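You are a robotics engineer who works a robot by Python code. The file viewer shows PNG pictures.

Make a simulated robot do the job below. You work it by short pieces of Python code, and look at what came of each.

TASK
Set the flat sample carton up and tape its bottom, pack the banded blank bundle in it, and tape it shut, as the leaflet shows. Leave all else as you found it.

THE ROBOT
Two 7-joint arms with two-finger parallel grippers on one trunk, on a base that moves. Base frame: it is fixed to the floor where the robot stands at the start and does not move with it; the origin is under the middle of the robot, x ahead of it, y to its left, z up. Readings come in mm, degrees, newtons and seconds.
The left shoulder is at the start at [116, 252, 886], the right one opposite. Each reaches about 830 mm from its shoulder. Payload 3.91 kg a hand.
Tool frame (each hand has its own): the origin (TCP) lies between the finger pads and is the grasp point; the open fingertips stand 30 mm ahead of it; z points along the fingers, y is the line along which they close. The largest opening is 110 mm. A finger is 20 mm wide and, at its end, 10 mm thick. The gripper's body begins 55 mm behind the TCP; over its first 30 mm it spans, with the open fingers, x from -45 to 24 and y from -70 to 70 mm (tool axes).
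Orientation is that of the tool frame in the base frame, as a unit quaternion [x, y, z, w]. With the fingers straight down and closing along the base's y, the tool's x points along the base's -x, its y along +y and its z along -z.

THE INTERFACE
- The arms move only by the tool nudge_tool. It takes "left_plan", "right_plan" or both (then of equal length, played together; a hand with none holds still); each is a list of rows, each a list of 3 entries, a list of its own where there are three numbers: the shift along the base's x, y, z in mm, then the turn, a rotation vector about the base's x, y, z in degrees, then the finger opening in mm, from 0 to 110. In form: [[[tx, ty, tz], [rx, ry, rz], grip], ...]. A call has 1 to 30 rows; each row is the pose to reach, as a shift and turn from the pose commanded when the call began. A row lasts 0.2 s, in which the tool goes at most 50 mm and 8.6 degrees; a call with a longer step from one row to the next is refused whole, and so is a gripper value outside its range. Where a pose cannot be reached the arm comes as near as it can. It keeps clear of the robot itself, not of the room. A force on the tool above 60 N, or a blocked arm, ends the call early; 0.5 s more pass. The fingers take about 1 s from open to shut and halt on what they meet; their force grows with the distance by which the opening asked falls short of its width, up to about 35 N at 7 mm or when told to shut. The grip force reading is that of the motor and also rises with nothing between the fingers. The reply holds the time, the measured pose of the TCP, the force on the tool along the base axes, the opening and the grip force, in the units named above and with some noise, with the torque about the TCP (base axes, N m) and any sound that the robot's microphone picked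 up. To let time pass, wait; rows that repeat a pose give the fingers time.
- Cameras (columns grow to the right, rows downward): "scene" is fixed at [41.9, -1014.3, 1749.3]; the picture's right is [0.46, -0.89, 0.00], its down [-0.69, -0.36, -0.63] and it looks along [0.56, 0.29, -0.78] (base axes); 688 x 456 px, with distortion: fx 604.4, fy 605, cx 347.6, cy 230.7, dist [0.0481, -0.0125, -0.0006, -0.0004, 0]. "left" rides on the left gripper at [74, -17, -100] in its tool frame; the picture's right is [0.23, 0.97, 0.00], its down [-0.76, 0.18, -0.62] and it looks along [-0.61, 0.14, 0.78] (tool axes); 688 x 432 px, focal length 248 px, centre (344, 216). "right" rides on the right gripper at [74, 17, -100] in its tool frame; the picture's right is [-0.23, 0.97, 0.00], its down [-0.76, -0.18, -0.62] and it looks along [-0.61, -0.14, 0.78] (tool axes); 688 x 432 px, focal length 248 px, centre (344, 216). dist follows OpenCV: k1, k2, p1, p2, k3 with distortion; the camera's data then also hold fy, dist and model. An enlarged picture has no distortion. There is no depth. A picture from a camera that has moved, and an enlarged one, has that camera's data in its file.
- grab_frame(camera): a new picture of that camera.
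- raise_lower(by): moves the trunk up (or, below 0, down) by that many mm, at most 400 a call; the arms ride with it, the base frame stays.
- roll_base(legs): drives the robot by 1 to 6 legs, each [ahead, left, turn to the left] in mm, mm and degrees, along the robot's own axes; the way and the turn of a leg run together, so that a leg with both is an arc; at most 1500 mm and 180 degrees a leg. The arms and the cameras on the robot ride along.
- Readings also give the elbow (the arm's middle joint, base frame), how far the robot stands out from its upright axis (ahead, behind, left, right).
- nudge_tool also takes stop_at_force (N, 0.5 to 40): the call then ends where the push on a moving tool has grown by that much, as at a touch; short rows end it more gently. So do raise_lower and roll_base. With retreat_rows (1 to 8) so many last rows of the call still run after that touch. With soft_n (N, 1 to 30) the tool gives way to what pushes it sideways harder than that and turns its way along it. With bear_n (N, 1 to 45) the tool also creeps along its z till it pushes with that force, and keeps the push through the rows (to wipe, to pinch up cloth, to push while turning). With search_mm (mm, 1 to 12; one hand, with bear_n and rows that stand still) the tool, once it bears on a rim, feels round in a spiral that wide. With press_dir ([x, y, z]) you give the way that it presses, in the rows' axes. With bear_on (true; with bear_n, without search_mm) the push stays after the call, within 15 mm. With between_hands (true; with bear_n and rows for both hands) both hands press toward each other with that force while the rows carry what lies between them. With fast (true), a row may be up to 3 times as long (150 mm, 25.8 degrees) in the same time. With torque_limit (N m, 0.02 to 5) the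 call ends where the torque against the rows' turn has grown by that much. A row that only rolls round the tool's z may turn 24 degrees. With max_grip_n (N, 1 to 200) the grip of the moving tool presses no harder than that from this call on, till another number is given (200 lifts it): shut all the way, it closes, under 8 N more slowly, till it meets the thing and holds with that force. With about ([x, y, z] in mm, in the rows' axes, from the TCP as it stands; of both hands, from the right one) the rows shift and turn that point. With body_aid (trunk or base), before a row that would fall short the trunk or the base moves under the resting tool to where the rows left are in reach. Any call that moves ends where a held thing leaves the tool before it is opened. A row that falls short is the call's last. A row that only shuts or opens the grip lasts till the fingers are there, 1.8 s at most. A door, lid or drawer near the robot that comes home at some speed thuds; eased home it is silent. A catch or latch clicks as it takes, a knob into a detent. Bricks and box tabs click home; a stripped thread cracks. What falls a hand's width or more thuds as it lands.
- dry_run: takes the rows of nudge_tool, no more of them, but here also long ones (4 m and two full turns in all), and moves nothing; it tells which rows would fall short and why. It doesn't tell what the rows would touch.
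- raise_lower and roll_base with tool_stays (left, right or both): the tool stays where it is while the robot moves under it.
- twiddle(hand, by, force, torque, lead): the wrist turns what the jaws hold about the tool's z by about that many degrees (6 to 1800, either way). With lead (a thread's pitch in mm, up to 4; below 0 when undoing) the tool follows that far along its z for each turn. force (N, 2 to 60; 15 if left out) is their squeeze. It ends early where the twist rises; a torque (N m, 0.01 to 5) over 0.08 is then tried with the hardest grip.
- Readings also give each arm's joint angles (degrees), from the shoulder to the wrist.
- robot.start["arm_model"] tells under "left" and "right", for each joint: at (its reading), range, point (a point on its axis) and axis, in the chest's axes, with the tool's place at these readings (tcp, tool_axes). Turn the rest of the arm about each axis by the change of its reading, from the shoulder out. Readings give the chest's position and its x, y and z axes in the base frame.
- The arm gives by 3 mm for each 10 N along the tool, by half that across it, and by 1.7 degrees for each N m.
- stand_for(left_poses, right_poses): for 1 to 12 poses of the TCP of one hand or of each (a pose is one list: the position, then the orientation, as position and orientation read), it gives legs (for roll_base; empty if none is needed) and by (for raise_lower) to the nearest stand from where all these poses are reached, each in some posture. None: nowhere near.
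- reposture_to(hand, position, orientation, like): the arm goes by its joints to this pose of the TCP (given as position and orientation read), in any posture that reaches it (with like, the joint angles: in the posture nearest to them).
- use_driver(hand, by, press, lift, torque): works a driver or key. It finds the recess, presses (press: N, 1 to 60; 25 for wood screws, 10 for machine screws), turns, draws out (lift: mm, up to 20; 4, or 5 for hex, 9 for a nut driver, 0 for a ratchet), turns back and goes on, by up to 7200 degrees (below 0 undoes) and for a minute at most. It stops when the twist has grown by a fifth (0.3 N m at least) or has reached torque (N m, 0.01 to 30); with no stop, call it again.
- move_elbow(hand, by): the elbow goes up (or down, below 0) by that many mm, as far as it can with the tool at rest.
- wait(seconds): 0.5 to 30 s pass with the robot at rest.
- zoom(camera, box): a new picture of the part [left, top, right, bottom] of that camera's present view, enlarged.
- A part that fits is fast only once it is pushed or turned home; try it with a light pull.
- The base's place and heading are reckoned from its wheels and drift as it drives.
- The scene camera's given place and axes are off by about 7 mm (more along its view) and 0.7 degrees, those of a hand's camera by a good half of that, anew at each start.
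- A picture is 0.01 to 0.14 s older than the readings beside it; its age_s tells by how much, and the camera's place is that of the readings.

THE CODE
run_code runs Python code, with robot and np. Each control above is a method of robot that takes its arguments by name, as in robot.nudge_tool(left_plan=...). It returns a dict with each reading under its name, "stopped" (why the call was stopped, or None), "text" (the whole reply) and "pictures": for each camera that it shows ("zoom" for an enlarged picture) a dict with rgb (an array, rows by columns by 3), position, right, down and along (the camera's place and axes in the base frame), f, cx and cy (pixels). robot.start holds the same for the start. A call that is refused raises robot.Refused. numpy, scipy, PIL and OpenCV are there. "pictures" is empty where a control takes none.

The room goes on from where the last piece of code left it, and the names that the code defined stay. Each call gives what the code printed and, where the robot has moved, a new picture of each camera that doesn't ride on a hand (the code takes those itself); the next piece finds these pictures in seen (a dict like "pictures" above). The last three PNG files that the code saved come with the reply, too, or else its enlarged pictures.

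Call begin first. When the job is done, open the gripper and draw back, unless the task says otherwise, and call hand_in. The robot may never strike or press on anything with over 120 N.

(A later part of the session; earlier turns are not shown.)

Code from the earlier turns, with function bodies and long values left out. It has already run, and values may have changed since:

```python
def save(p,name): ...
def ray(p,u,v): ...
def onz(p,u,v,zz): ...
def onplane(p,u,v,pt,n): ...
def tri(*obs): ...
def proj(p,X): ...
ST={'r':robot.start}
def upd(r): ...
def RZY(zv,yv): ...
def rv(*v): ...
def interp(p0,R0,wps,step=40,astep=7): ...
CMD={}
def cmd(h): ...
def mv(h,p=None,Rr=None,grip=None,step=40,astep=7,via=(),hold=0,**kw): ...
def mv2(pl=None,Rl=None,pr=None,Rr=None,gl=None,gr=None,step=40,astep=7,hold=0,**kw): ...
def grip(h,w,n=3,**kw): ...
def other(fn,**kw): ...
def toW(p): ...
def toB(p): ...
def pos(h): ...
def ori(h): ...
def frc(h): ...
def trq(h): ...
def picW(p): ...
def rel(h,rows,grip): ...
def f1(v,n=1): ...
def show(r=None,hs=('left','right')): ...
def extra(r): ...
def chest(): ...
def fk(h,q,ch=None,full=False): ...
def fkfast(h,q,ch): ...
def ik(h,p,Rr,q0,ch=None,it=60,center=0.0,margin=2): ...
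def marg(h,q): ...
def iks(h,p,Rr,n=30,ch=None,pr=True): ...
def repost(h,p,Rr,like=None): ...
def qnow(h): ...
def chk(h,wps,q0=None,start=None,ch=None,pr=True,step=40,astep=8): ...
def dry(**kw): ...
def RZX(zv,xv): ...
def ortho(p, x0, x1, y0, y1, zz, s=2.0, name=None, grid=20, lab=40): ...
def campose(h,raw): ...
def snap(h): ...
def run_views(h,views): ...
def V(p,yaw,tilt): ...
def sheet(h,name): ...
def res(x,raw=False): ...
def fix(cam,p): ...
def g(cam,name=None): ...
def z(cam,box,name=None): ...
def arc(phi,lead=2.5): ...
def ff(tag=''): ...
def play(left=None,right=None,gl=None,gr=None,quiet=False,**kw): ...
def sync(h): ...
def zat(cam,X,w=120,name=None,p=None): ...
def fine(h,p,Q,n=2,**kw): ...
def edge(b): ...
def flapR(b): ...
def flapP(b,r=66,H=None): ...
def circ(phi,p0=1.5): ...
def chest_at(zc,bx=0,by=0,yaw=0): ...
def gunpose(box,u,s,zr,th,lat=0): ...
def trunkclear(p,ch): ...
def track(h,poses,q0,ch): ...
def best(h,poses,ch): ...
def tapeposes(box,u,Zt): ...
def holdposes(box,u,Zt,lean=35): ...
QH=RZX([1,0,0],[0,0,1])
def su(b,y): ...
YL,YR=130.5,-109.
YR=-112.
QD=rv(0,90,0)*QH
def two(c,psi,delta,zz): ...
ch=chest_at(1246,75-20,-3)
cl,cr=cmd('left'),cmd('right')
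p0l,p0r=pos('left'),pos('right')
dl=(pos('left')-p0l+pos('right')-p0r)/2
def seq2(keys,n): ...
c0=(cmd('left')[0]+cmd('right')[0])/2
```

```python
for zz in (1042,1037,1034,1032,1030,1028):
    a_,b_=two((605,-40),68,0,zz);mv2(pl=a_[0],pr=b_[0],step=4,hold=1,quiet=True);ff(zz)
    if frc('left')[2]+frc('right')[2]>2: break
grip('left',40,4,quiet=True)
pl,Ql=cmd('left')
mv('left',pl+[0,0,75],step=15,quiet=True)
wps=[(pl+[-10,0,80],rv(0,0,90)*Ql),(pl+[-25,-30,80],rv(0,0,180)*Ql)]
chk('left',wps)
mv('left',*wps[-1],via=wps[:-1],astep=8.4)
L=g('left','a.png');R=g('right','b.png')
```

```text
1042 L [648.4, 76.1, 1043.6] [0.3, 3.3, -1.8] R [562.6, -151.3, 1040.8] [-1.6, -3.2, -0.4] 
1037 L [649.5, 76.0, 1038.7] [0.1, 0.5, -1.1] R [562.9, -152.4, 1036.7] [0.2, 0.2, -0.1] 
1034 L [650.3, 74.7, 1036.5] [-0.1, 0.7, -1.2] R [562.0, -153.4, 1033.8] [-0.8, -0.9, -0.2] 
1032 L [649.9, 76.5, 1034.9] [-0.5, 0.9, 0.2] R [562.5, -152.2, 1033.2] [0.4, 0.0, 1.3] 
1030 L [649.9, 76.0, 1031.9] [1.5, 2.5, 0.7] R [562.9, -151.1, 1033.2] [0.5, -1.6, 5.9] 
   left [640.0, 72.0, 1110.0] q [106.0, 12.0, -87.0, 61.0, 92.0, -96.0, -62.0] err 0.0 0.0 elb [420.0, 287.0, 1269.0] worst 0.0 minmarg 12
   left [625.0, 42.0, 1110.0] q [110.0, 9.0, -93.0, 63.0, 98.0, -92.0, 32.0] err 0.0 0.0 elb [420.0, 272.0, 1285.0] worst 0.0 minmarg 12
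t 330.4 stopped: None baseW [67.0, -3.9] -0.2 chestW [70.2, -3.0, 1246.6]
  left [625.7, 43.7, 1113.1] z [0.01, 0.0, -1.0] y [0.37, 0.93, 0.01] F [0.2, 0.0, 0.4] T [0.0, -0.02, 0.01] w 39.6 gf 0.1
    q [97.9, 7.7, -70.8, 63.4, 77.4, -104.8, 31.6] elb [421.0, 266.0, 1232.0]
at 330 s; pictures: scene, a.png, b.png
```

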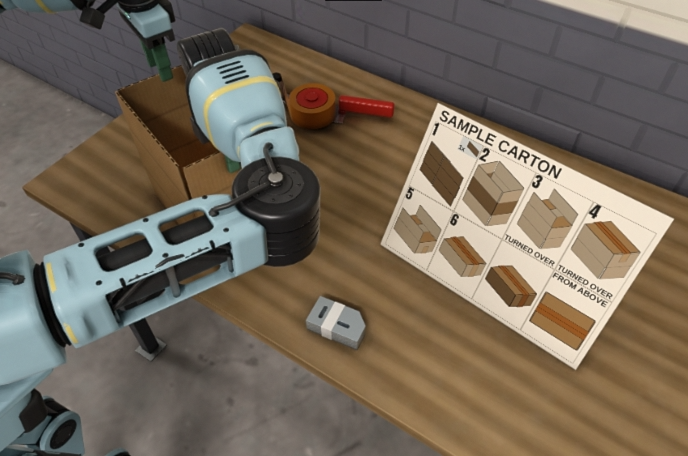

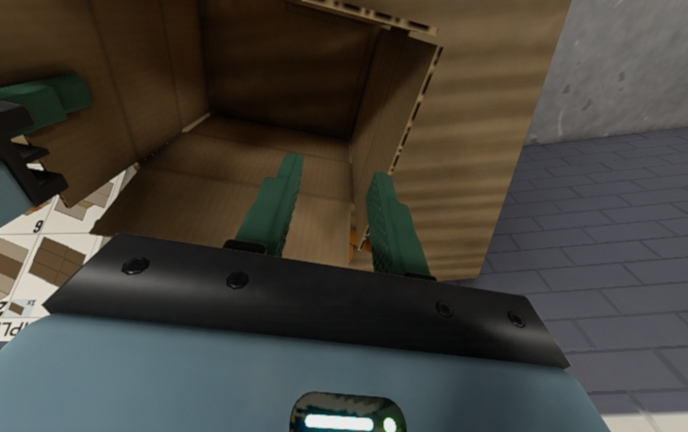

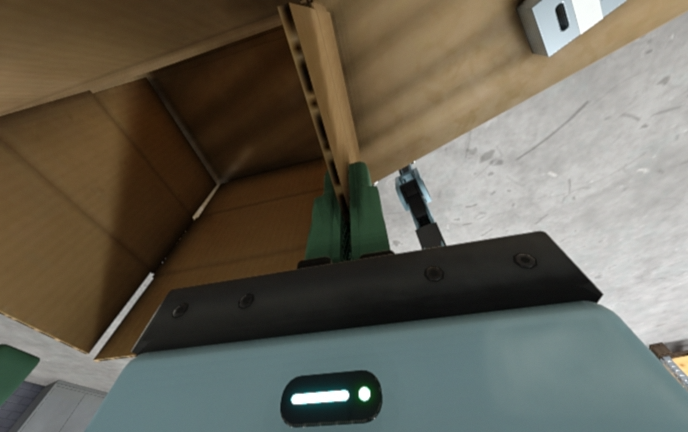

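```python
def ang(a,b): d=np.array(b)-a; return round(float(np.degrees(np.arctan2(d[1],d[0]))),1)
A1,A2=onz(L,440,46,1049),onz(L,360,249,1049);B1,B2=onz(L,437,32,1052.5),onz(L,305,0,1052.5)
print(A1,A2,ang(A1,A2),np.linalg.norm(A1-A2));print(B2,B1,ang(B2,B1))
print(tri((L,440,46),(R,90,353)))
C1,C2,C3=onz(L,379,28,781),onz(L,349,141,781),onz(L,211,113,781);print(C1,C2,C3,ang(C1,C2),ang(C3,C2))
C1,C2,C3,C4=onz(R,147,76,781),onz(R,219,183,781),onz(R,322,160,781),onz(R,280,26,781);print(C1,C2,ang(C2,C1),ang(C3,C2),ang(C4,C1))
```

```text
[ 572.2  108.7 1049. ] [ 723.8   49.3 1049. ] -21.4 162.7938073399364
[ 543.6   41.4 1052.5] [ 565.4  105.5 1052.5] 71.2
(array([ 573. ,  109.4, 1047.5]), [0.6, 0.6])
[573.2 108.  781. ] [727.5  45.6 781. ] [ 645.6 -174.9  781. ] -22.0 69.6
[726.9  47.8 781. ] [574.  105.1 781. ] -20.5 68.6 70.8
at 330 s; pictures: none, as the robot has not moved
```

```python
F180=rv(0,0,180)
Ql=rv(0,0,68.6-90)*QD*F180
sync('left');mv('left',[648,79,1100],Ql,step=15,quiet=True,hold=1)
mv('left',[648,79,1034],Ql,step=15,quiet=True,hold=1);ff()
grip('left',0,3,quiet=True);ff()
cl,cr=cmd('left'),cmd('right')
c0=(cl[0]+cr[0])/2
def rigid(c1,dpsi,dz,n):
    Ls,Rs=[],[]
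    for i in range(1,n+1):
        f=i/n;Y=rv(0,0,dpsi*f);c=c0+(np.array([c1[0],c1[1],c0[2]])-c0)*f+[0,0,dz]
        Ls.append((c+Y.apply(cl[0]-c0),Y*cl[1]));Rs.append((c+Y.apply(cr[0]-c0),Y*cr[1]))
    return Ls,Rs
mv2(pl=cl[0]+[0,0,9],pr=cr[0]+[0,0,12],step=4,quiet=True)
cl,cr=cmd('left'),cmd('right');c0=(cl[0]+cr[0])/2
Ls,Rs=rigid((605,-65),-22,0,10);play(left=Ls+Ls[-1:],right=Rs)
cl,cr=cmd('left'),cmd('right')
for dz in (6,8,10,12):
    mv2(pl=cl[0]-[0,0,dz],pr=cr[0]-[0,0,dz],step=4,hold=1,quiet=True);ff(dz)
    if frc('left')[2]+frc('right')[2]>2: break
```

```text
L [646.1, 79.7, 1031.3] [-0.0, 0.4, -0.6] R [563.3, -150.6, 1033.3] [0.2, 0.6, 5.3] 
 L [646.0, 80.1, 1031.6] [0.7, 1.4, 0.1] R [563.3, -150.6, 1033.3] [0.6, -0.1, 6.2] 
t 337.8 stopped: None baseW [67.0, -3.9] -0.2 chestW [70.3, -3.2, 1247.0]
  left [687.7, 25.0, 1040.9] z [-0.01, 0.0, -1.0] y [0.69, 0.73, -0.0] F [0.2, -0.4, -1.5] T [0.02, 0.03, -0.04] w 2.6 gf 34.9
    q [97.7, -11.7, -73.2, 19.0, 72.2, -92.3, -13.6] elb [410.0, 155.0, 1232.0]
  right [523.4, -155.3, 1041.7] z [0.01, 0.01, -1.0] y [-0.69, -0.72, -0.01] F [1.1, -1.0, -0.9] T [0.03, -0.05, 0.01] w 2.7 gf 34.9
    q [98.0, 36.3, -87.1, 103.3, 87.2, -90.8, -69.5] elb [374.0, -429.0, 1226.0]
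6 L [686.4, 26.3, 1035.5] [-0.3, 0.5, -0.7] R [523.2, -154.8, 1035.4] [-0.1, -0.2, -0.7] 
8 L [686.7, 25.6, 1032.8] [-1.0, -0.3, -1.0] R [521.7, -154.2, 1034.9] [0.6, 0.3, -0.5] 
10 L [686.7, 26.8, 1032.3] [0.0, -0.2, 1.1] R [524.0, -155.0, 1032.1] [0.5, 2.3, 3.2]
at 340 s; pictures: scene
```

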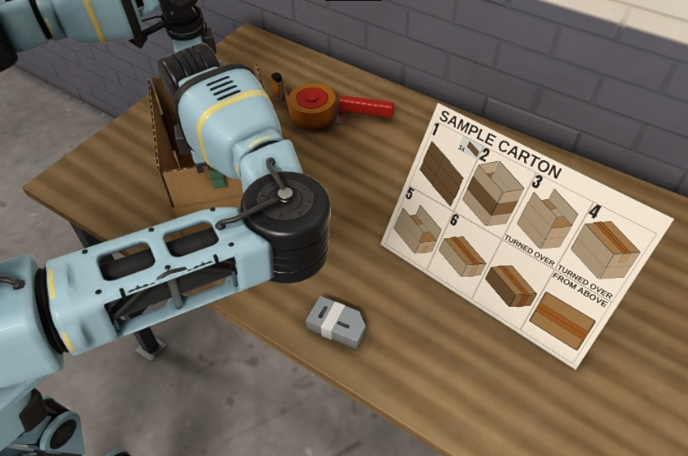

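```python
def basepose():
    b=ST['r']['robot x, y, heading']; return toW([b[0],b[1],0]),b[2]+5.6
def drive(legs,**kw):
    old={h:CMD.get(h) for h in ('left','right')}; m0={h:(pos(h),ori(h)) for h in old}
    b0,a0=basepose()
    r=other('roll_base',legs=legs,**kw)
    b1,a1=basepose();Y=rv(0,0,a1-a0)
    if 'tool_stays' not in kw and not r['stopped']:
        for h in old:
            if old[h]: CMD[h]=(b1+Y.apply(old[h][0]-b0),Y*old[h][1])
    return r
cl,cr=cmd('left'),cmd('right')
mv2(pl=cl[0]+[0,0,22],pr=cr[0]+[0,0,22],step=6,quiet=True)
mv2(pl=cl[0]+[-70,0,22],pr=cr[0]+[-70,0,22],step=12,quiet=True);ff()
drive([[70,200,0]])
cl,cr=cmd('left'),cmd('right');print(cl[0],cr[0])
for dz in (12,16,18,20,22,24):
    mv2(pl=cl[0]-[0,0,dz],pr=cr[0]-[0,0,dz],step=4,hold=1,quiet=True);ff(dz)
    if frc('left')[2]+frc('right')[2]>2: break
```

```text
L [617.7, 25.6, 1054.1] [-3.0, -2.0, -0.4] R [452.0, -156.1, 1055.4] [2.0, 2.0, -0.8] 
t 345.2 stopped: None baseW [142.5, 194.9] -0.1 chestW [139.3, 193.5, 1245.9]
  left [688.6, 221.9, 1053.5] z [-0.01, -0.01, -1.0] y [0.69, 0.73, -0.01] F [-2.0, -1.5, -1.2] T [-0.19, 0.07, -0.11] w 2.6 gf 35.0
    q [93.0, 6.6, -73.4, 64.0, 75.5, -99.8, 11.5] elb [491.0, 456.0, 1196.0]
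  right [523.1, 39.2, 1055.1] z [0.01, 0.01, -1.0] y [-0.69, -0.72, -0.02] F [2.2, 1.3, -1.5] T [0.22, -0.03, 0.11] w 2.7 gf 34.9
    q [99.2, 41.4, -86.3, 119.8, 88.5, -92.0, -57.9] elb [425.0, -257.0, 1228.0]
[ 694.8  225.5 1055. ] [ 526.5   43.8 1054. ]
12 L [689.0, 221.2, 1042.2] [-0.4, -0.0, -0.5] R [523.5, 40.9, 1042.9] [0.1, 0.0, -0.4] 
16 L [688.5, 221.7, 1037.0] [0.5, -0.2, -1.3] R [523.6, 40.4, 1039.4] [2.0, 1.5, -0.4] 
18 L [688.3, 222.1, 1035.1] [-0.8, -1.0, -0.4] R [523.3, 41.9, 1036.1] [1.3, -0.1, -0.7] 
20 L [688.5, 222.0, 1031.8] [0.7, -0.0, -0.3] R [523.5, 41.3, 1034.4] [0.8, -0.1, -0.3] 
22 L [688.5, 222.4, 1031.2] [-1.5, -1.3, -0.9] R [523.1, 40.3, 1033.6] [1.7, 0.7, -0.3] 
24 L [688.0, 221.6, 1031.4] [-0.3, -1.3, 4.3] R [522.6, 40.7, 1033.5] [2.0, 1.1, 4.4]
at 350 s; pictures: scene
```

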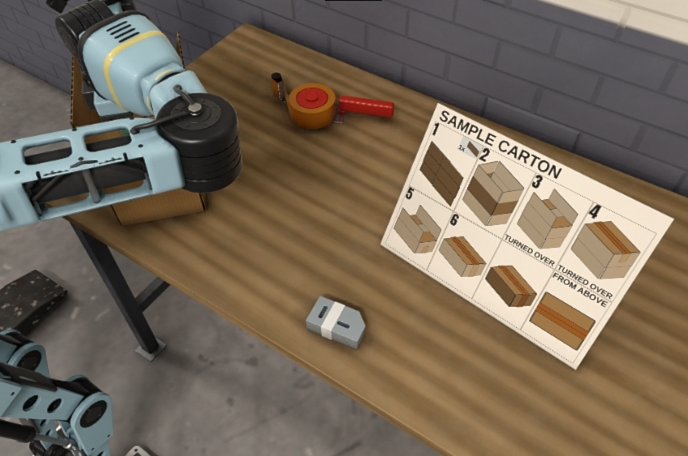

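```python
BX={'c':np.array([605.3,131.2,0.]),'psi':47.6}
def bx_axes():
    a=np.radians(BX['psi']);u=np.array([np.cos(a),np.sin(a),0]);return u,np.cross(u,[0,0,1.])
def B(s,l,zz):
    u,v=bx_axes();return BX['c']+s*u+l*v+[0,0,zz]
def inB(p):
    u,v=bx_axes();d=np.array(p)-BX['c'];return np.array([d@u,d@v,d[2]])
def shortpush(side,b,zh,r=68,sh=120.5):
    br=np.radians(b);d=np.array([-np.sin(br),np.cos(br)]);m=np.array([np.cos(br),np.sin(br)])
    T=r*d+2*m+[10,0] if b<=90 else (r-20)*d+2*m-[10,0]
    return B(side*(sh+T[0]),0,zh+T[1]+30)
u,v=bx_axes()
sync('right');mv('right',pos('right')+[0,0,0.7],quiet=True)
grip('left',40,3,quiet=True);sync('left')
Qs=RZX([0,0,-1],u)
pl=pos('left')
pre=shortpush(1,0,964)+10*u
wps=[(pl+[0,0,65],ori('left')),(pre+[0,0,50],Qs)]
q,w,m=chk('left',wps+[(pre,Qs)]+[(shortpush(1,b,964),Qs) for b in (45,90,112)])
if w<3:
    mv('left',*wps[0],step=20,quiet=True);mv('left',*wps[1],grip=0,quiet=True);sync('left');mv('left',pre,Qs,step=15,hold=1)
    L=g('left','a.png');R=g('right','b.png')
```

```text
left [688.0, 221.0, 1097.0] q [99.0, 6.0, -76.0, 63.0, 81.0, -101.0, 12.0] err 0.0 0.0 elb [494.0, 454.0, 1232.0] worst 0.0 minmarg 14
   left [701.0, 236.0, 1112.0] q [108.0, 8.0, -89.0, 60.0, 94.0, -94.0, -80.0] err 0.0 0.0 elb [492.0, 462.0, 1276.0] worst 0.0 minmarg 14
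   left [701.0, 236.0, 1062.0] q [104.0, 8.0, -91.0, 61.0, 92.0, -90.0, -79.0] err 0.0 0.0 elb [493.0, 465.0, 1251.0] worst 0.0 minmarg 14
   left [662.0, 193.0, 1043.0] q [103.0, 6.0, -92.0, 69.0, 91.0, -88.0, -70.0] err 0.0 0.0 elb [494.0, 452.0, 1244.0] worst 0.0 minmarg 14
   left [647.0, 177.0, 996.0] q [98.0, 5.0, -95.0, 70.0, 88.0, -84.0, -67.0] err 0.0 0.0 elb [493.0, 443.0, 1218.0] worst 0.0 minmarg 14
   left [649.0, 179.0, 978.0] q [97.0, 4.0, -95.0, 69.0, 87.0, -83.0, -68.0] err 0.0 0.0 elb [492.0, 442.0, 1208.0] worst 0.0 minmarg 14
t 357.0 stopped: None baseW [142.6, 195.3] 0.0 chestW [140.0, 195.3, 1245.7]
  left [699.5, 238.4, 1063.9] z [-0.0, -0.0, -1.0] y [0.74, -0.68, 0.0] F [0.3, -0.4, -0.2] T [0.03, 0.03, -0.03] w 0.0 gf 27.1
    q [95.8, 7.9, -76.1, 62.4, 78.5, -98.4, -79.6] elb [491.0, 464.0, 1211.0]
at 357 s; pictures: scene, a.png, b.png
```

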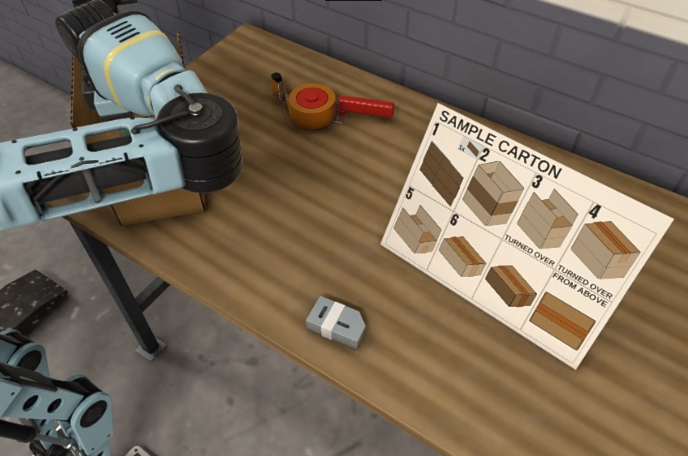

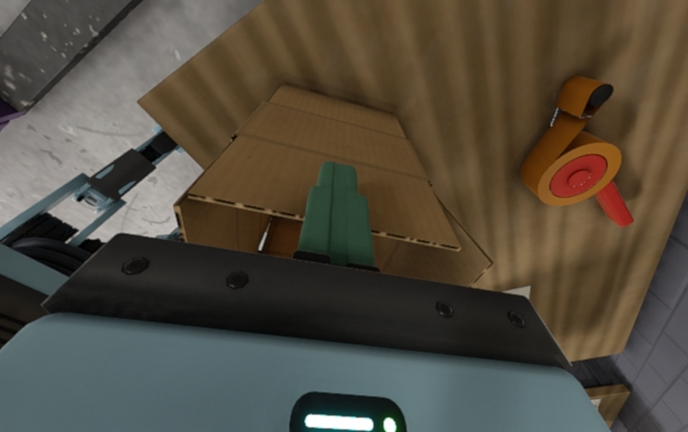

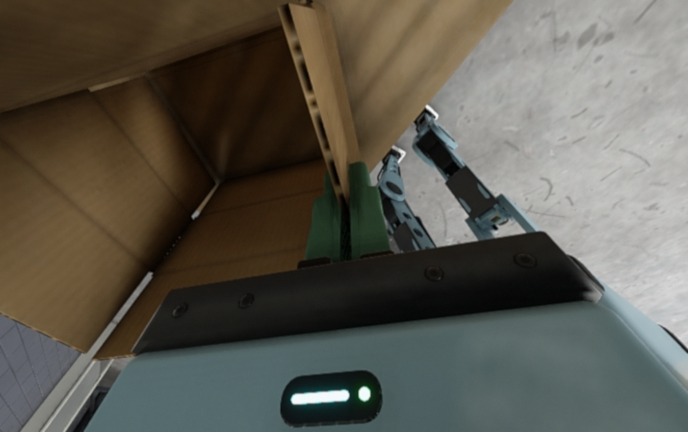

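```python
print(inB(onz(L,188,196,1049)),inB(onz(L,461,249,1049)),inB(onz(L,493,264,1048)))
for bs in ((0,10,20,30),(40,50,60),(70,80,90),(96,102),(107,112)):
    play(left=[(shortpush(1,b,964),Qs) for b in bs]+[(shortpush(1,bs[-1],964),Qs)],quiet=True);ff(bs[-1])
    if np.linalg.norm(frc('left'))>8: break
R=g('right','a.png')
pl=cmd('left')[0]
mv('left',pl+[0,0,60],step=10,quiet=True,hold=2)
L=g('left','b.png');R=g('right','c.png')
```

```text
[ 123.6  -80.9 1049. ] [ 119.8   84.  1049. ] [ 110.4  114.4 1048. ]
30 L [670.5, 206.5, 1054.6] [2.6, 1.9, 2.3] R [522.5, 38.9, 1032.0] [-0.5, -2.7, 5.9] 
60 L [655.3, 187.1, 1031.4] [1.8, 2.0, 2.5] R [522.9, 39.4, 1032.0] [-0.6, -1.6, 4.9] 
90 L [648.0, 178.5, 998.4] [1.3, 1.3, 1.8] R [522.2, 41.3, 1032.5] [0.4, 1.0, 3.8] 
102 L [646.4, 178.6, 990.1] [0.5, 2.3, 3.9] R [522.2, 41.2, 1032.5] [0.9, 0.5, 4.0] 
112 L [648.6, 177.9, 981.9] [-2.0, -0.7, 4.2] R [522.1, 40.9, 1032.5] [1.7, 1.2, 4.8]
at 364 s; pictures: scene, a.png, b.png, c.png
```

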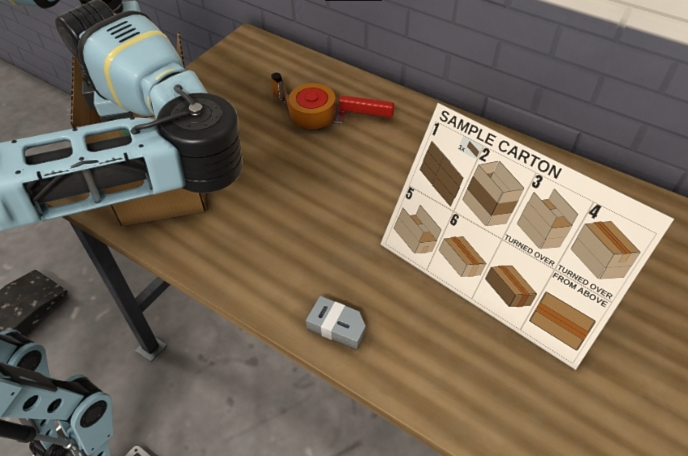

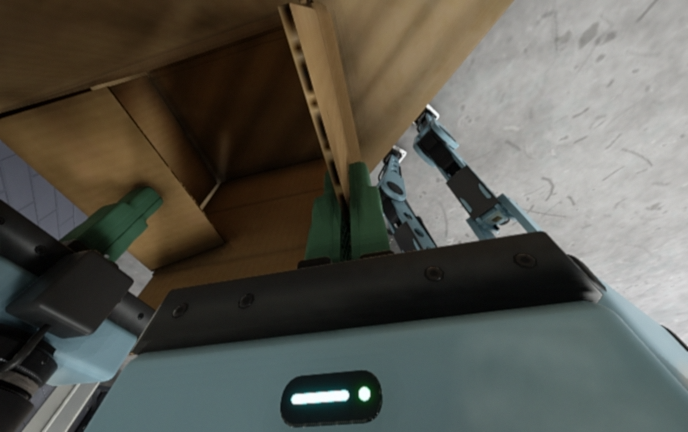

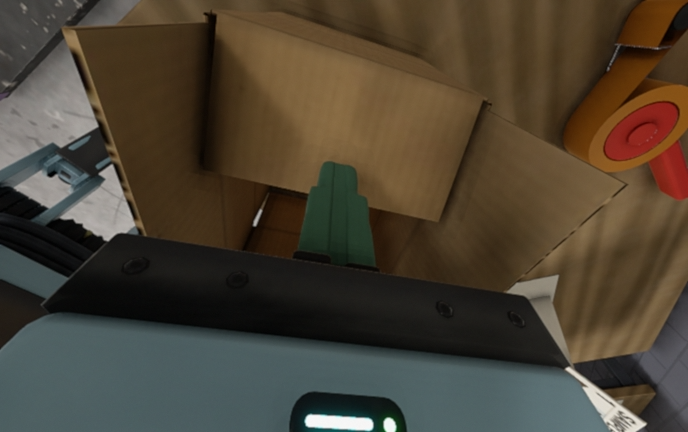

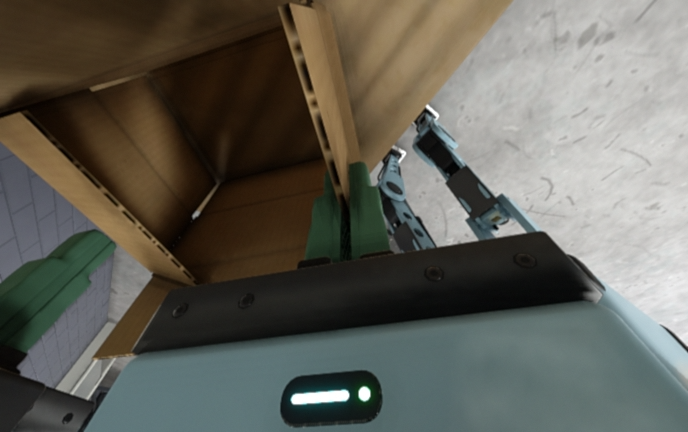

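```python
for l_,r_ in (((204,169),(194,281)),((439,222),(22,112))):
    X,e_=tri((L,*l_),(R,*r_));b_=inB(X);print(b_,e_,np.degrees(np.arctan2(121.5-b_[0],b_[2]-965)))
X,e_=tri((L,217,13),(R,153,275));print(inB(X),e_)
print(inB(onz(L,485,100,966)),inB(onz(L,217,13,966)))
```

```text
[ 47.3 -77.7 993.9] [4.2, 4.2] 68.70671376314718
[ 39.4  84.1 994.9] [0.3, 0.3] 70.01794657831574
[123.9 -81.7 963.1] [1.8, 1.8]
[119.7  84.4 966. ] [124.7 -78.8 966. ]
at 364 s; pictures: none, as the robot has not moved
```

```python
play(left=[(shortpush(1,b,964),Qs) for b in (70,80,90,96,102,107,112,112)],quiet=True);ff()
for i in range(3):
    r=upd(robot.wait(seconds=3));ff(i)
mv('left',pl+[0,0,60],step=10,quiet=True,hold=2)
L=g('left','b.png');R=g('right','c.png')
```

```text
L [648.4, 179.8, 978.4] [0.7, -0.6, 4.7] R [522.1, 41.0, 1032.5] [0.7, 0.8, 4.1] 
0 L [648.4, 179.9, 978.1] [0.9, -1.9, 3.1] R [522.1, 41.0, 1032.5] [2.1, 0.6, 5.0] 
1 L [648.4, 180.0, 978.0] [0.5, -1.3, 2.6] R [522.1, 41.0, 1032.5] [0.3, 0.6, 5.3] 
2 L [648.3, 180.1, 977.9] [1.1, -0.3, 2.5] R [522.1, 41.0, 1032.5] [0.5, 0.8, 3.9]
at 376 s; pictures: scene, b.png, c.png
```

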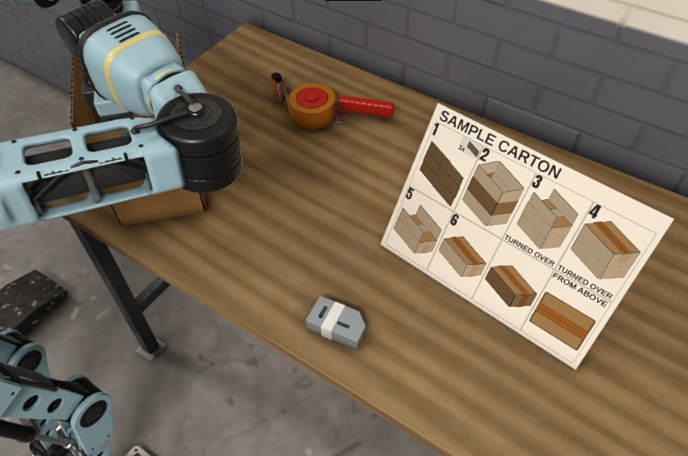

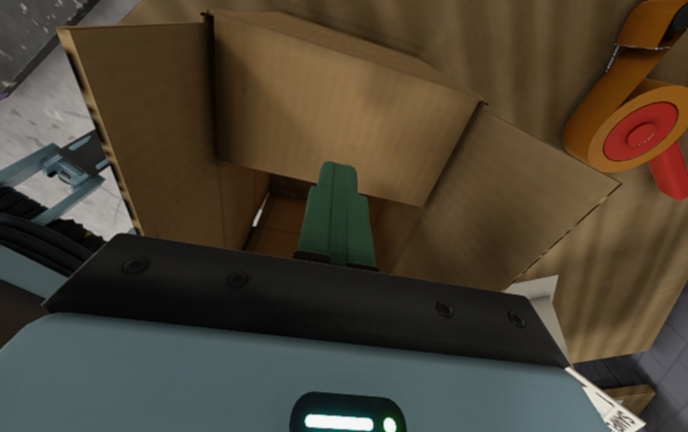

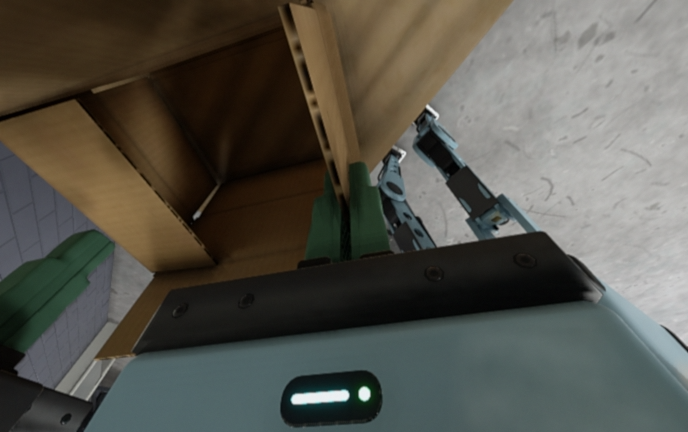

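```python
X,e_=tri((L,421,207),(R,77,99));b_=inB(X);print(b_,e_,np.degrees(np.arctan2(121.5-b_[0],b_[2]-965)))
Qs2=RZX([0,0,-1],-u)
pre2=shortpush(-1,0,964)-10*u
pr=pos('right')
chk('right',[(pr+[0,0,65],ori('right')),(pre2+[0,0,50],Qs2),(pre2,Qs2)]+[(shortpush(-1,b,964),Qs2) for b in (45,90,112)]);
```

```text
[ 32.3  81.5 967.6] [1.1, 1.1] 88.31311620995957
   right [522.0, 41.0, 1098.0] q [105.0, 41.0, -86.0, 119.0, 95.0, -94.0, -58.0] err 0.0 0.0 elb [428.0, -254.0, 1260.0] worst 0.0 minmarg 21
   right [509.0, 26.0, 1112.0] q [116.0, 44.0, -95.0, 122.0, 101.0, -89.0, 29.0] err 0.0 0.0 elb [412.0, -267.0, 1302.0] worst 0.0 minmarg 21
   right [509.0, 26.0, 1062.0] q [111.0, 44.0, -98.0, 123.0, 94.0, -85.0, 30.0] err 0.0 0.0 elb [416.0, -267.0, 1277.0] worst 0.0 minmarg 21
   right [549.0, 69.0, 1043.0] q [108.0, 34.0, -98.0, 112.0, 93.0, -84.0, 29.0] err 0.0 0.0 elb [449.0, -221.0, 1266.0] worst 0.0 minmarg 21
   right [563.0, 85.0, 996.0] q [102.0, 31.0, -100.0, 106.0, 88.0, -80.0, 28.0] err 0.0 0.0 elb [460.0, -201.0, 1239.0] worst 0.0 minmarg 21
   right [561.0, 83.0, 978.0] q [100.0, 31.0, -101.0, 106.0, 85.0, -79.0, 28.0] err 0.0 0.0 elb [460.0, -202.0, 1228.0] worst 0.0 minmarg 21
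at 376 s; pictures: none, as the robot has not moved
```

```python
print(inB(onz(L,58,28,1052)))
sync('left');mv('left',B(117,0,1004),Qs,step=12,quiet=True,hold=1)
def press(h,F,dz=1.5,n=14,d=(0,0,-1)):
    d=np.array(d,float)
    for i in range(n):
        if -frc(h)@d>F: break
        mv(h,cmd(h)[0]+d*dz,step=3,hold=1,quiet=True)
    ff('press')
press('left',7)
grip('right',40,3,quiet=True);sync('right');pr=pos('right')
mv('right',pr+[0,0,65],step=20,quiet=True);mv('right',pre2+[0,0,50],Qs2,grip=0,quiet=True);sync('right');mv('right',pre2,Qs2,step=15,hold=1)
R=g('right','b.png')
```

```text
[ 119.2  -87.6 1052. ]
press L [682.9, 218.5, 995.0] [-2.8, 1.5, 8.9] R [522.2, 41.0, 1032.5] [2.8, -1.2, 4.0] 
t 390.8 stopped: None baseW [142.5, 195.3] 0.0 chestW [139.6, 194.2, 1246.5]
  right [507.0, 25.9, 1064.4] z [-0.0, 0.0, -1.0] y [-0.74, 0.67, 0.0] F [0.1, 0.3, -0.6] T [0.0, -0.02, 0.0] w 0.0 gf 27.5
    q [101.7, 44.5, -87.1, 123.1, 91.4, -92.3, 30.9] elb [418.0, -270.0, 1242.0]
at 391 s; pictures: scene, b.png
```

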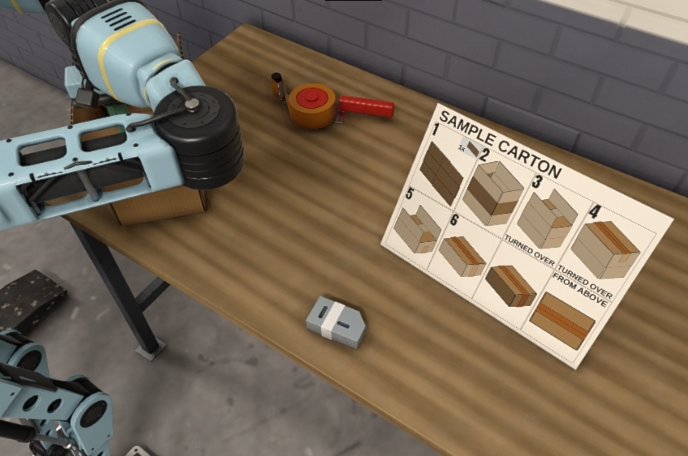

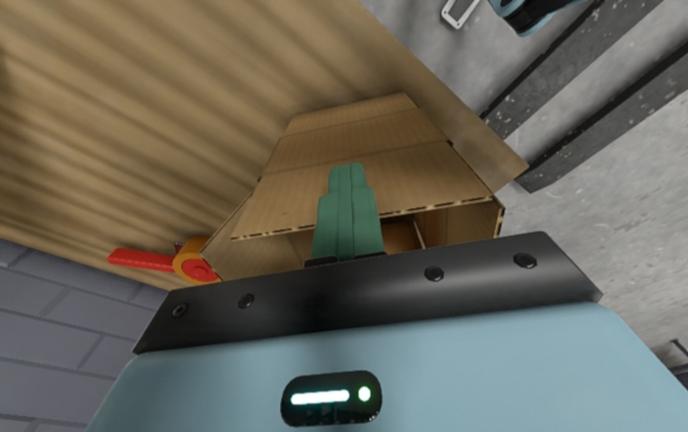

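```python
print(inB(onz(R,231,238,1049)),inB(onz(R,493,197,1049)))
for bs in ((0,10,20,30),(40,50,60),(70,80,90),(96,102),(107,113)):
    play(right=[(shortpush(-1,b,963),Qs2) for b in bs]+[(shortpush(-1,bs[-1],963),Qs2)],quiet=True);ff(bs[-1])
    if np.linalg.norm(frc('right'))>9: break
else:
    r=upd(robot.wait(seconds=12));ff()
mv('right',cmd('right')[0]+[0,0,70],step=10,quiet=True,hold=2)
L=g('left','b.png');R=g('right','c.png')
```

```text
[-129.2   82.  1049. ] [-123.5  -79.2 1049. ]
30 L [683.5, 218.9, 994.5] [1.8, 1.5, 8.1] R [537.9, 57.0, 1054.4] [-2.9, -3.7, 1.6] 
60 L [683.1, 217.8, 993.9] [0.7, 0.6, 8.7] R [555.5, 77.4, 1029.1] [0.2, -1.2, 3.6] 
90 L [683.1, 217.7, 993.9] [-0.4, 1.4, 7.2] R [562.5, 84.2, 995.9] [0.2, -1.0, 3.1] 
102 L [683.1, 217.7, 993.9] [0.2, 0.5, 7.5] R [561.8, 83.5, 987.3] [2.0, -1.8, 4.2] 
113 L [683.1, 217.8, 993.9] [-0.1, 0.7, 6.8] R [560.0, 83.8, 977.9] [0.3, -0.8, 4.4] 
 L [683.1, 217.8, 993.9] [-0.0, 0.3, 7.5] R [560.6, 84.1, 976.4] [-0.1, -0.4, 2.8]
at 409 s; pictures: scene, b.png, c.png
```

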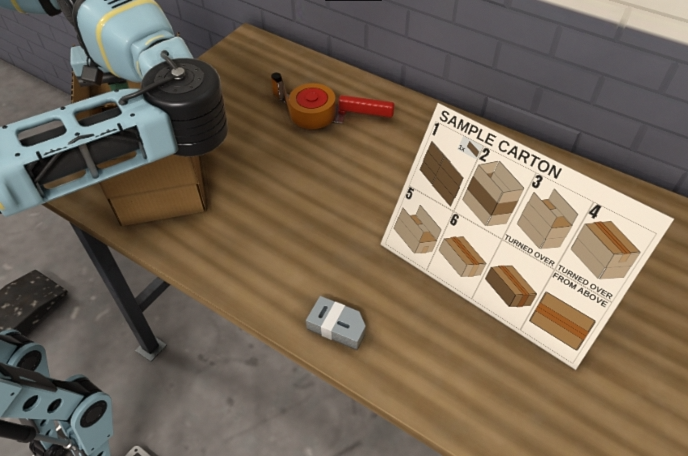

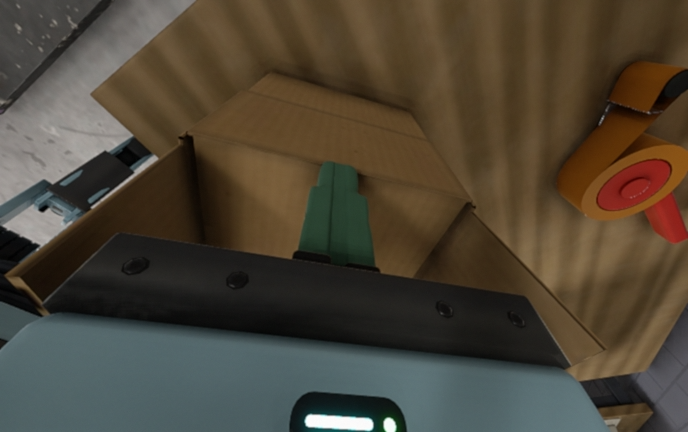

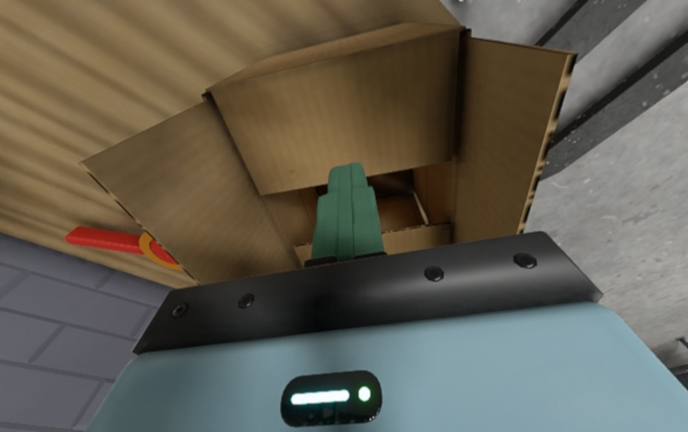

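```python
def longpush(side,b,zh,s=0,lam=20,r=64,lh=85.3):
    br=np.radians(b);la=np.radians(lam);d=np.array([-np.sin(br),np.cos(br)]);m=np.array([np.cos(br),np.sin(br)])
    ex=np.array([np.cos(la),-np.sin(la)]);ez=np.array([-np.sin(la),-np.cos(la)])
    T=r*d+2*m+10*ex if b<=90-lam else (r-20)*d+2*m-10*ex
    T=T-30*ez
    u,v=bx_axes()
    return B(s,side*(lh+T[0]),zh+T[1]),RZX(side*v*ez[0]+[0,0,ez[1]],side*v)
print('corners',inB(onz(R,210,92,966)),inB(onz(R,462,30,966)),inB(onz(L,190,137,966)),inB(onz(L,467,203,966)))
pl=cmd('left')[0].copy()
mv('left',pl-45*v+[0,0,8],via=[(pl+[0,0,10],Qs)],step=8,quiet=True);press('left',7)
p0,Q0=longpush(1,-30,967,-30)
wps=[(B(-60,30,1125),Qs2),(p0+[0,0,70],Q0),(p0,Q0)]
q,w,m=chk('right',wps+[longpush(1,b,967,-30) for b in (20,60,90)])
if w<3:
    mv('right',*wps[1],via=wps[:1],grip=60,quiet=True);sync('right');mv('right',p0,Q0,step=15,hold=1)
    R=g('right','b.png')
```

```text
corners [-123.8   82.5  966. ] [-119.6  -81.2  966. ] [123.4 -81.  966. ] [118.1  82.9 966. ]
press L [650.3, 247.3, 996.6] [-1.3, -0.3, 10.4] R [561.7, 83.0, 1044.9] [-0.4, 0.2, 0.3] 
   right [587.0, 67.0, 1125.0] q [110.0, 32.0, -88.0, 101.0, 98.0, -95.0, 22.0] err 0.0 0.0 elb [452.0, -209.0, 1284.0] worst 0.0 minmarg 20
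   right [687.0, 16.0, 1116.0] q [105.0, 27.0, -85.0, 62.0, 109.0, -100.0, -100.0] err 0.0 0.0 elb [468.0, -179.0, 1260.0] worst 0.0 minmarg 15
   right [687.0, 16.0, 1046.0] q [99.0, 27.0, -88.0, 63.0, 107.0, -94.0, -102.0] err 0.0 0.0 elb [468.0, -182.0, 1227.0] worst 0.0 minmarg 15
   right [648.0, 52.0, 1053.0] q [99.0, 29.0, -87.0, 76.0, 107.0, -91.0, -91.0] err 0.0 0.0 elb [462.0, -194.0, 1228.0] worst 0.0 minmarg 15
   right [622.0, 75.0, 1026.0] q [97.0, 30.0, -88.0, 82.0, 106.0, -87.0, -86.0] err 0.0 0.0 elb [461.0, -195.0, 1214.0] worst 0.0 minmarg 15
   right [616.0, 81.0, 1001.0] q [94.0, 29.0, -89.0, 83.0, 104.0, -84.0, -85.0] err 0.0 0.0 elb [460.0, -194.0, 1201.0] worst 0.0 minmarg 15
t 419.5 stopped: None baseW [142.5, 195.3] 0.0 chestW [138.7, 195.4, 1245.5]
  right [687.5, 14.3, 1048.0] z [-0.26, 0.23, -0.94] y [-0.67, -0.74, 0.0] F [-0.8, 0.4, -0.6] T [-0.0, 0.01, 0.02] w 59.4 gf 0.1
    q [94.4, 26.5, -77.8, 62.7, 99.6, -98.7, -100.4] elb [468.0, -178.0, 1208.0]
at 420 s; pictures: scene, b.png
```

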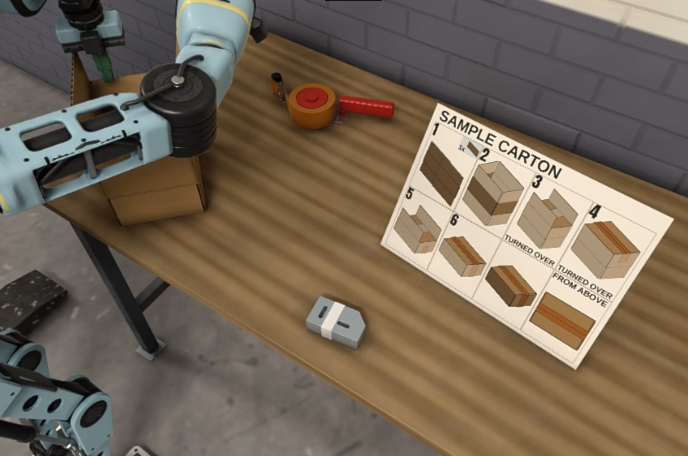

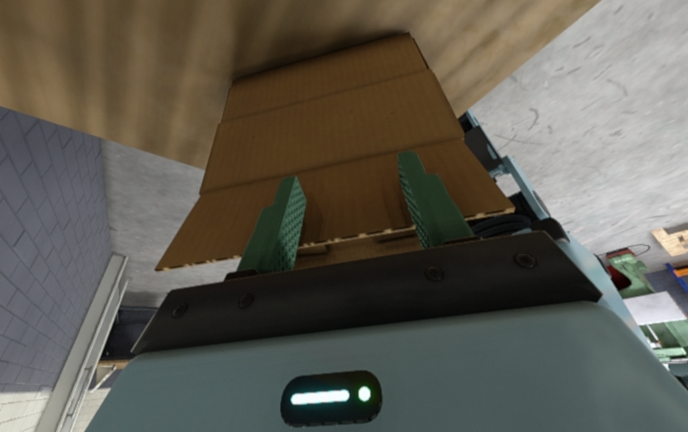

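```python
Qn=RZX([0,0,-1],-v)*rv(0,0,0)
Qpin=RZX([0,0,-1],u)
pl=cmd('left')[0].copy()
mv('left',B(60,-60,1110),Qpin,via=[(pl+[0,0,60],Qs),(pl+[0,0,114],Qs)],step=25,quiet=True)
mv('left',B(-20,-86,1105),Qpin,grip=50,step=25,quiet=True);sync('left')
mv('left',B(-20,-86,1040),Qpin,step=15,hold=1,quiet=True);ff()
L=g('left','a.png')
grip('left',0,4,quiet=True);ff();press('left',4)
for bs in ((-25,-15,-5,5),(15,25,35),(45,55,65),(72,78,84),(88,90)):
    play(right=[longpush(1,b,967,-30) for b in bs]+[longpush(1,bs[-1],967,-30)],quiet=True);ff(bs[-1])
    if np.linalg.norm(frc('right'))>14: break
L=g('left','b.png');R=g('right','c.png')
```

```text
L [527.8, 177.4, 1038.7] [0.9, -0.0, -0.2] R [688.0, 14.9, 1047.6] [0.4, 0.0, 0.6] 
 L [529.4, 176.9, 1038.0] [-0.3, -0.1, -0.4] R [687.9, 14.9, 1047.5] [0.2, -0.3, -0.4] 
press L [529.9, 176.4, 1038.2] [-0.3, 0.5, 7.1] R [686.8, 15.5, 1047.1] [0.2, -0.5, 0.6] 
5 L [529.7, 176.4, 1038.2] [-0.6, 1.6, 6.4] R [659.6, 40.6, 1056.4] [0.9, -1.6, -0.9] 
35 L [529.5, 176.6, 1038.2] [-1.9, 2.4, 7.1] R [636.9, 62.8, 1046.0] [1.9, -3.3, 1.6] 
65 L [529.6, 176.6, 1038.2] [-0.9, 3.4, 6.7] R [620.8, 76.1, 1023.2] [2.0, -4.4, 3.5] 
84 L [528.8, 177.3, 1039.6] [-1.4, 3.7, 7.7] R [617.6, 81.1, 1008.0] [3.9, -0.4, 6.7] 
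90 L [529.0, 177.1, 1039.6] [-2.0, 1.8, 6.8] R [618.2, 81.1, 1004.1] [2.4, -1.7, 7.0]
at 432 s; pictures: scene, a.png, b.png, c.png
```

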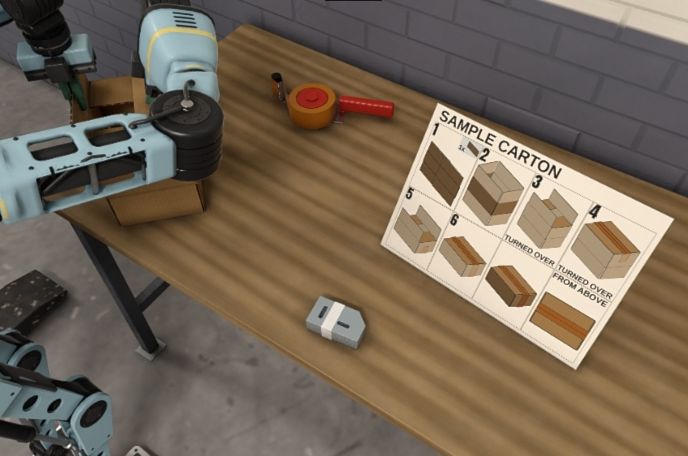

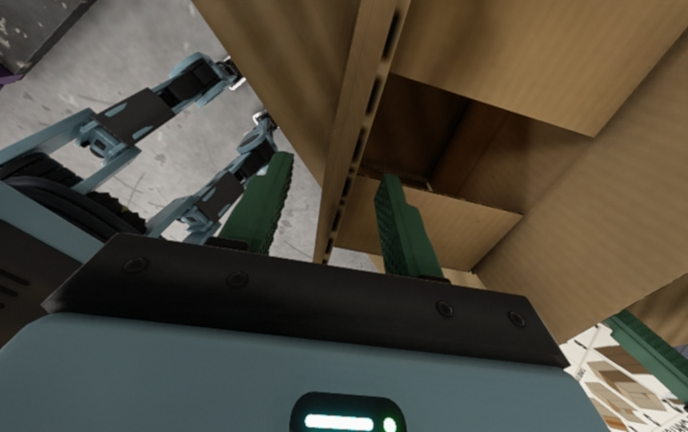

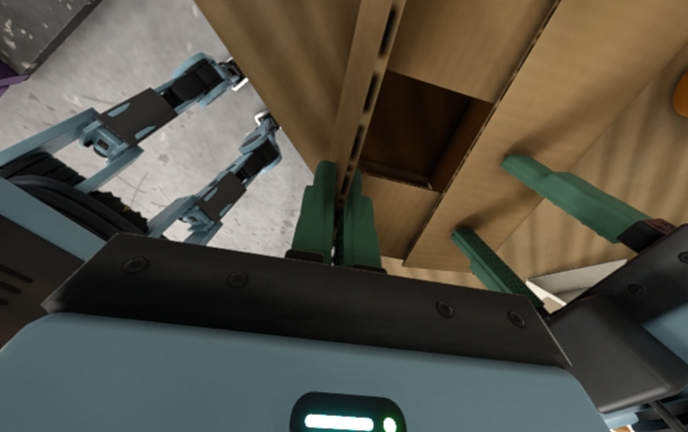

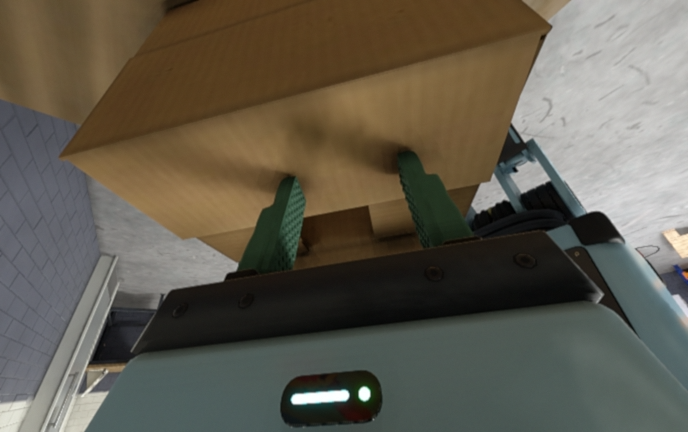

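```python
for i in range(5):
    mv('right',cmd('right')[0]+[0,0,-1.5],step=3,hold=1,quiet=True);ff(i)
    if frc('right')[2]>11: break
sync('left');mv('left',pos('left')+[0,0,1.5],quiet=True)
grip('left',60,3,quiet=True);sync('left')
p0,Q0=longpush(-1,-12,967,15)
wps=[(pos('left')+[0,0,65],Qpin),(p0+[0,0,60],Q0)]
q,w,m=chk('left',wps+[(p0,Q0)]+[longpush(-1,b,967,15) for b in (20,60,90)])
if w<3:
    mv('left',*wps[1],via=wps[:1],step=25,quiet=True);sync('left');mv('left',p0,Q0,step=15,hold=1,quiet=True);ff()
    for bs in ((-5,5),(15,25,35),(45,55,65),(72,78,84),(88,90)):
        play(left=[longpush(-1,b,967,15) for b in bs]+[longpush(-1,bs[-1],967,15)],quiet=True);ff(bs[-1])
        if np.linalg.norm(frc('left'))>14: break
L=g('left','b.png');R=g('right','c.png')
```

```text
0 L [529.0, 177.1, 1039.6] [-0.7, 2.7, 6.9] R [617.1, 80.8, 1003.4] [0.5, -1.1, 6.2] 
1 L [529.0, 177.1, 1039.6] [-0.5, 3.6, 6.5] R [616.9, 81.1, 1001.9] [1.0, -3.3, 6.4] 
2 L [529.0, 177.1, 1039.6] [-1.3, 2.4, 6.5] R [617.4, 82.1, 999.1] [1.3, -2.4, 7.1] 
3 L [529.0, 177.1, 1039.6] [0.5, 1.9, 6.5] R [617.4, 82.1, 998.9] [-0.8, -2.3, 9.3] 
4 L [528.9, 177.1, 1039.6] [1.5, 2.2, 5.6] R [617.4, 82.1, 998.8] [-0.0, -2.7, 13.8] 
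   left [530.0, 178.0, 1103.0] q [104.0, 11.0, -83.0, 99.0, 93.0, -97.0, -44.0] err 0.0 0.0 elb [491.0, 481.0, 1253.0] worst 0.0 minmarg 18
   left [527.0, 223.0, 1114.0] q [109.0, 28.0, -88.0, 121.0, 83.0, -79.0, 52.0] err 0.0 0.0 elb [465.0, 575.0, 1281.0] worst 0.0 minmarg 18
   left [527.0, 223.0, 1054.0] q [104.0, 28.0, -93.0, 121.0, 74.0, -75.0, 54.0] err 0.0 0.0 elb [467.0, 575.0, 1248.0] worst 0.0 minmarg 18
   left [553.0, 200.0, 1053.0] q [103.0, 23.0, -93.0, 114.0, 75.0, -74.0, 50.0] err 0.0 0.0 elb [476.0, 550.0, 1245.0] worst 0.0 minmarg 18
   left [578.0, 176.0, 1026.0] q [100.0, 19.0, -94.0, 105.0, 72.0, -72.0, 47.0] err 0.0 0.0 elb [484.0, 524.0, 1227.0] worst 0.0 minmarg 18
   left [584.0, 171.0, 1001.0] q [97.0, 17.0, -95.0, 103.0, 70.0, -70.0, 47.0] err 0.0 0.0 elb [484.0, 517.0, 1211.0] worst 0.0 minmarg 18
 L [528.7, 223.3, 1053.0] [0.5, -0.1, 0.4] R [617.3, 82.3, 998.8] [-1.0, -1.9, 13.5] 
5 L [541.8, 210.8, 1056.0] [-2.3, 1.7, 0.4] R [617.6, 82.1, 998.8] [-0.1, -3.1, 13.0] 
35 L [564.9, 193.9, 1046.9] [-2.6, 4.9, 3.5] R [617.6, 80.3, 999.4] [2.0, -4.9, 12.3] 
65 L [579.8, 176.9, 1021.3] [-2.1, 3.5, 3.6] R [617.5, 80.3, 999.4] [2.1, -4.0, 12.8] 
84 L [583.8, 171.4, 1007.6] [-1.0, 5.8, 5.9] R [617.5, 80.4, 999.4] [1.3, -5.3, 13.3] 
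90 L [583.8, 171.1, 1002.6] [-0.7, 4.0, 7.0] R [617.3, 80.6, 999.4] [0.2, -3.7, 13.1]
at 448 s; pictures: scene, b.png, c.png
```

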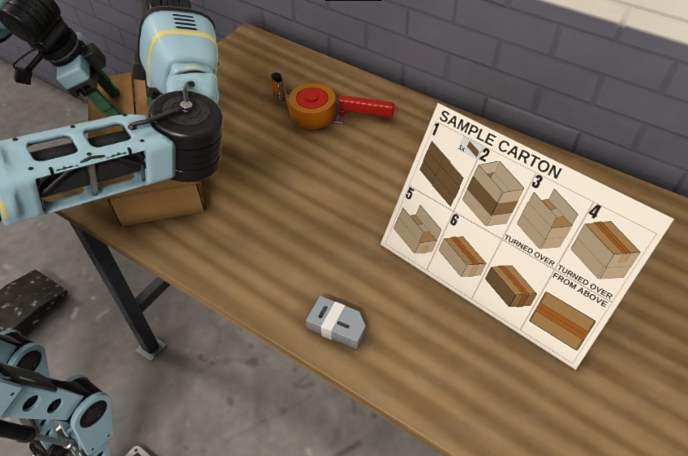

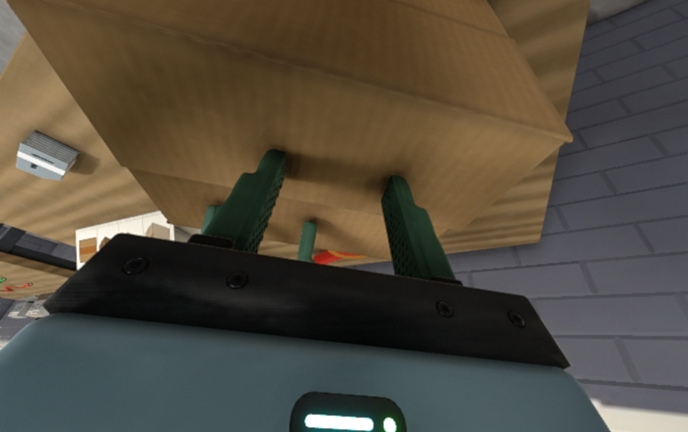

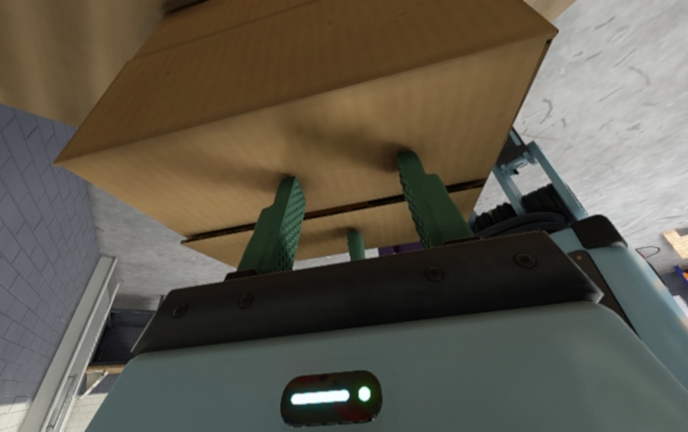

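```python
press('left',10.5)
for i in range(2):
    r=upd(robot.wait(seconds=30));ff(i)
L=g('left');R=g('right','c.png')
cl,cr=cmd('left'),cmd('right')
mv2(pl=cl[0]+[0,0,25]-5*v,pr=cr[0]+[0,0,25]+5*v,step=5,quiet=True);ff()
mv2(pl=cl[0]+[0,0,80]-50*v,pr=cr[0]+[0,0,80]+50*v,step=20,quiet=True,hold=2);ff()
L=g('left','a.png');R=g('right','b.png')
```

```text
press L [584.7, 171.4, 999.3] [-1.4, 2.8, 11.1] R [618.1, 79.9, 1001.0] [0.8, -4.0, 12.3] 
0 L [584.6, 171.5, 999.3] [-1.1, 1.4, 10.4] R [618.1, 80.1, 1001.0] [0.7, -2.2, 12.4] 
1 L [584.6, 171.5, 999.3] [-0.9, 2.3, 10.5] R [618.1, 80.3, 1001.0] [1.5, -2.7, 13.0] 
 L [579.2, 174.6, 1018.2] [-0.2, 0.5, 0.4] R [620.5, 77.9, 1016.7] [0.4, -0.4, -0.1] 
 L [547.3, 204.2, 1073.5] [0.6, 0.3, 0.2] R [652.3, 47.2, 1072.5] [0.5, -0.6, 0.2]
at 514 s; pictures: scene, c.png, a.png, b.png
```

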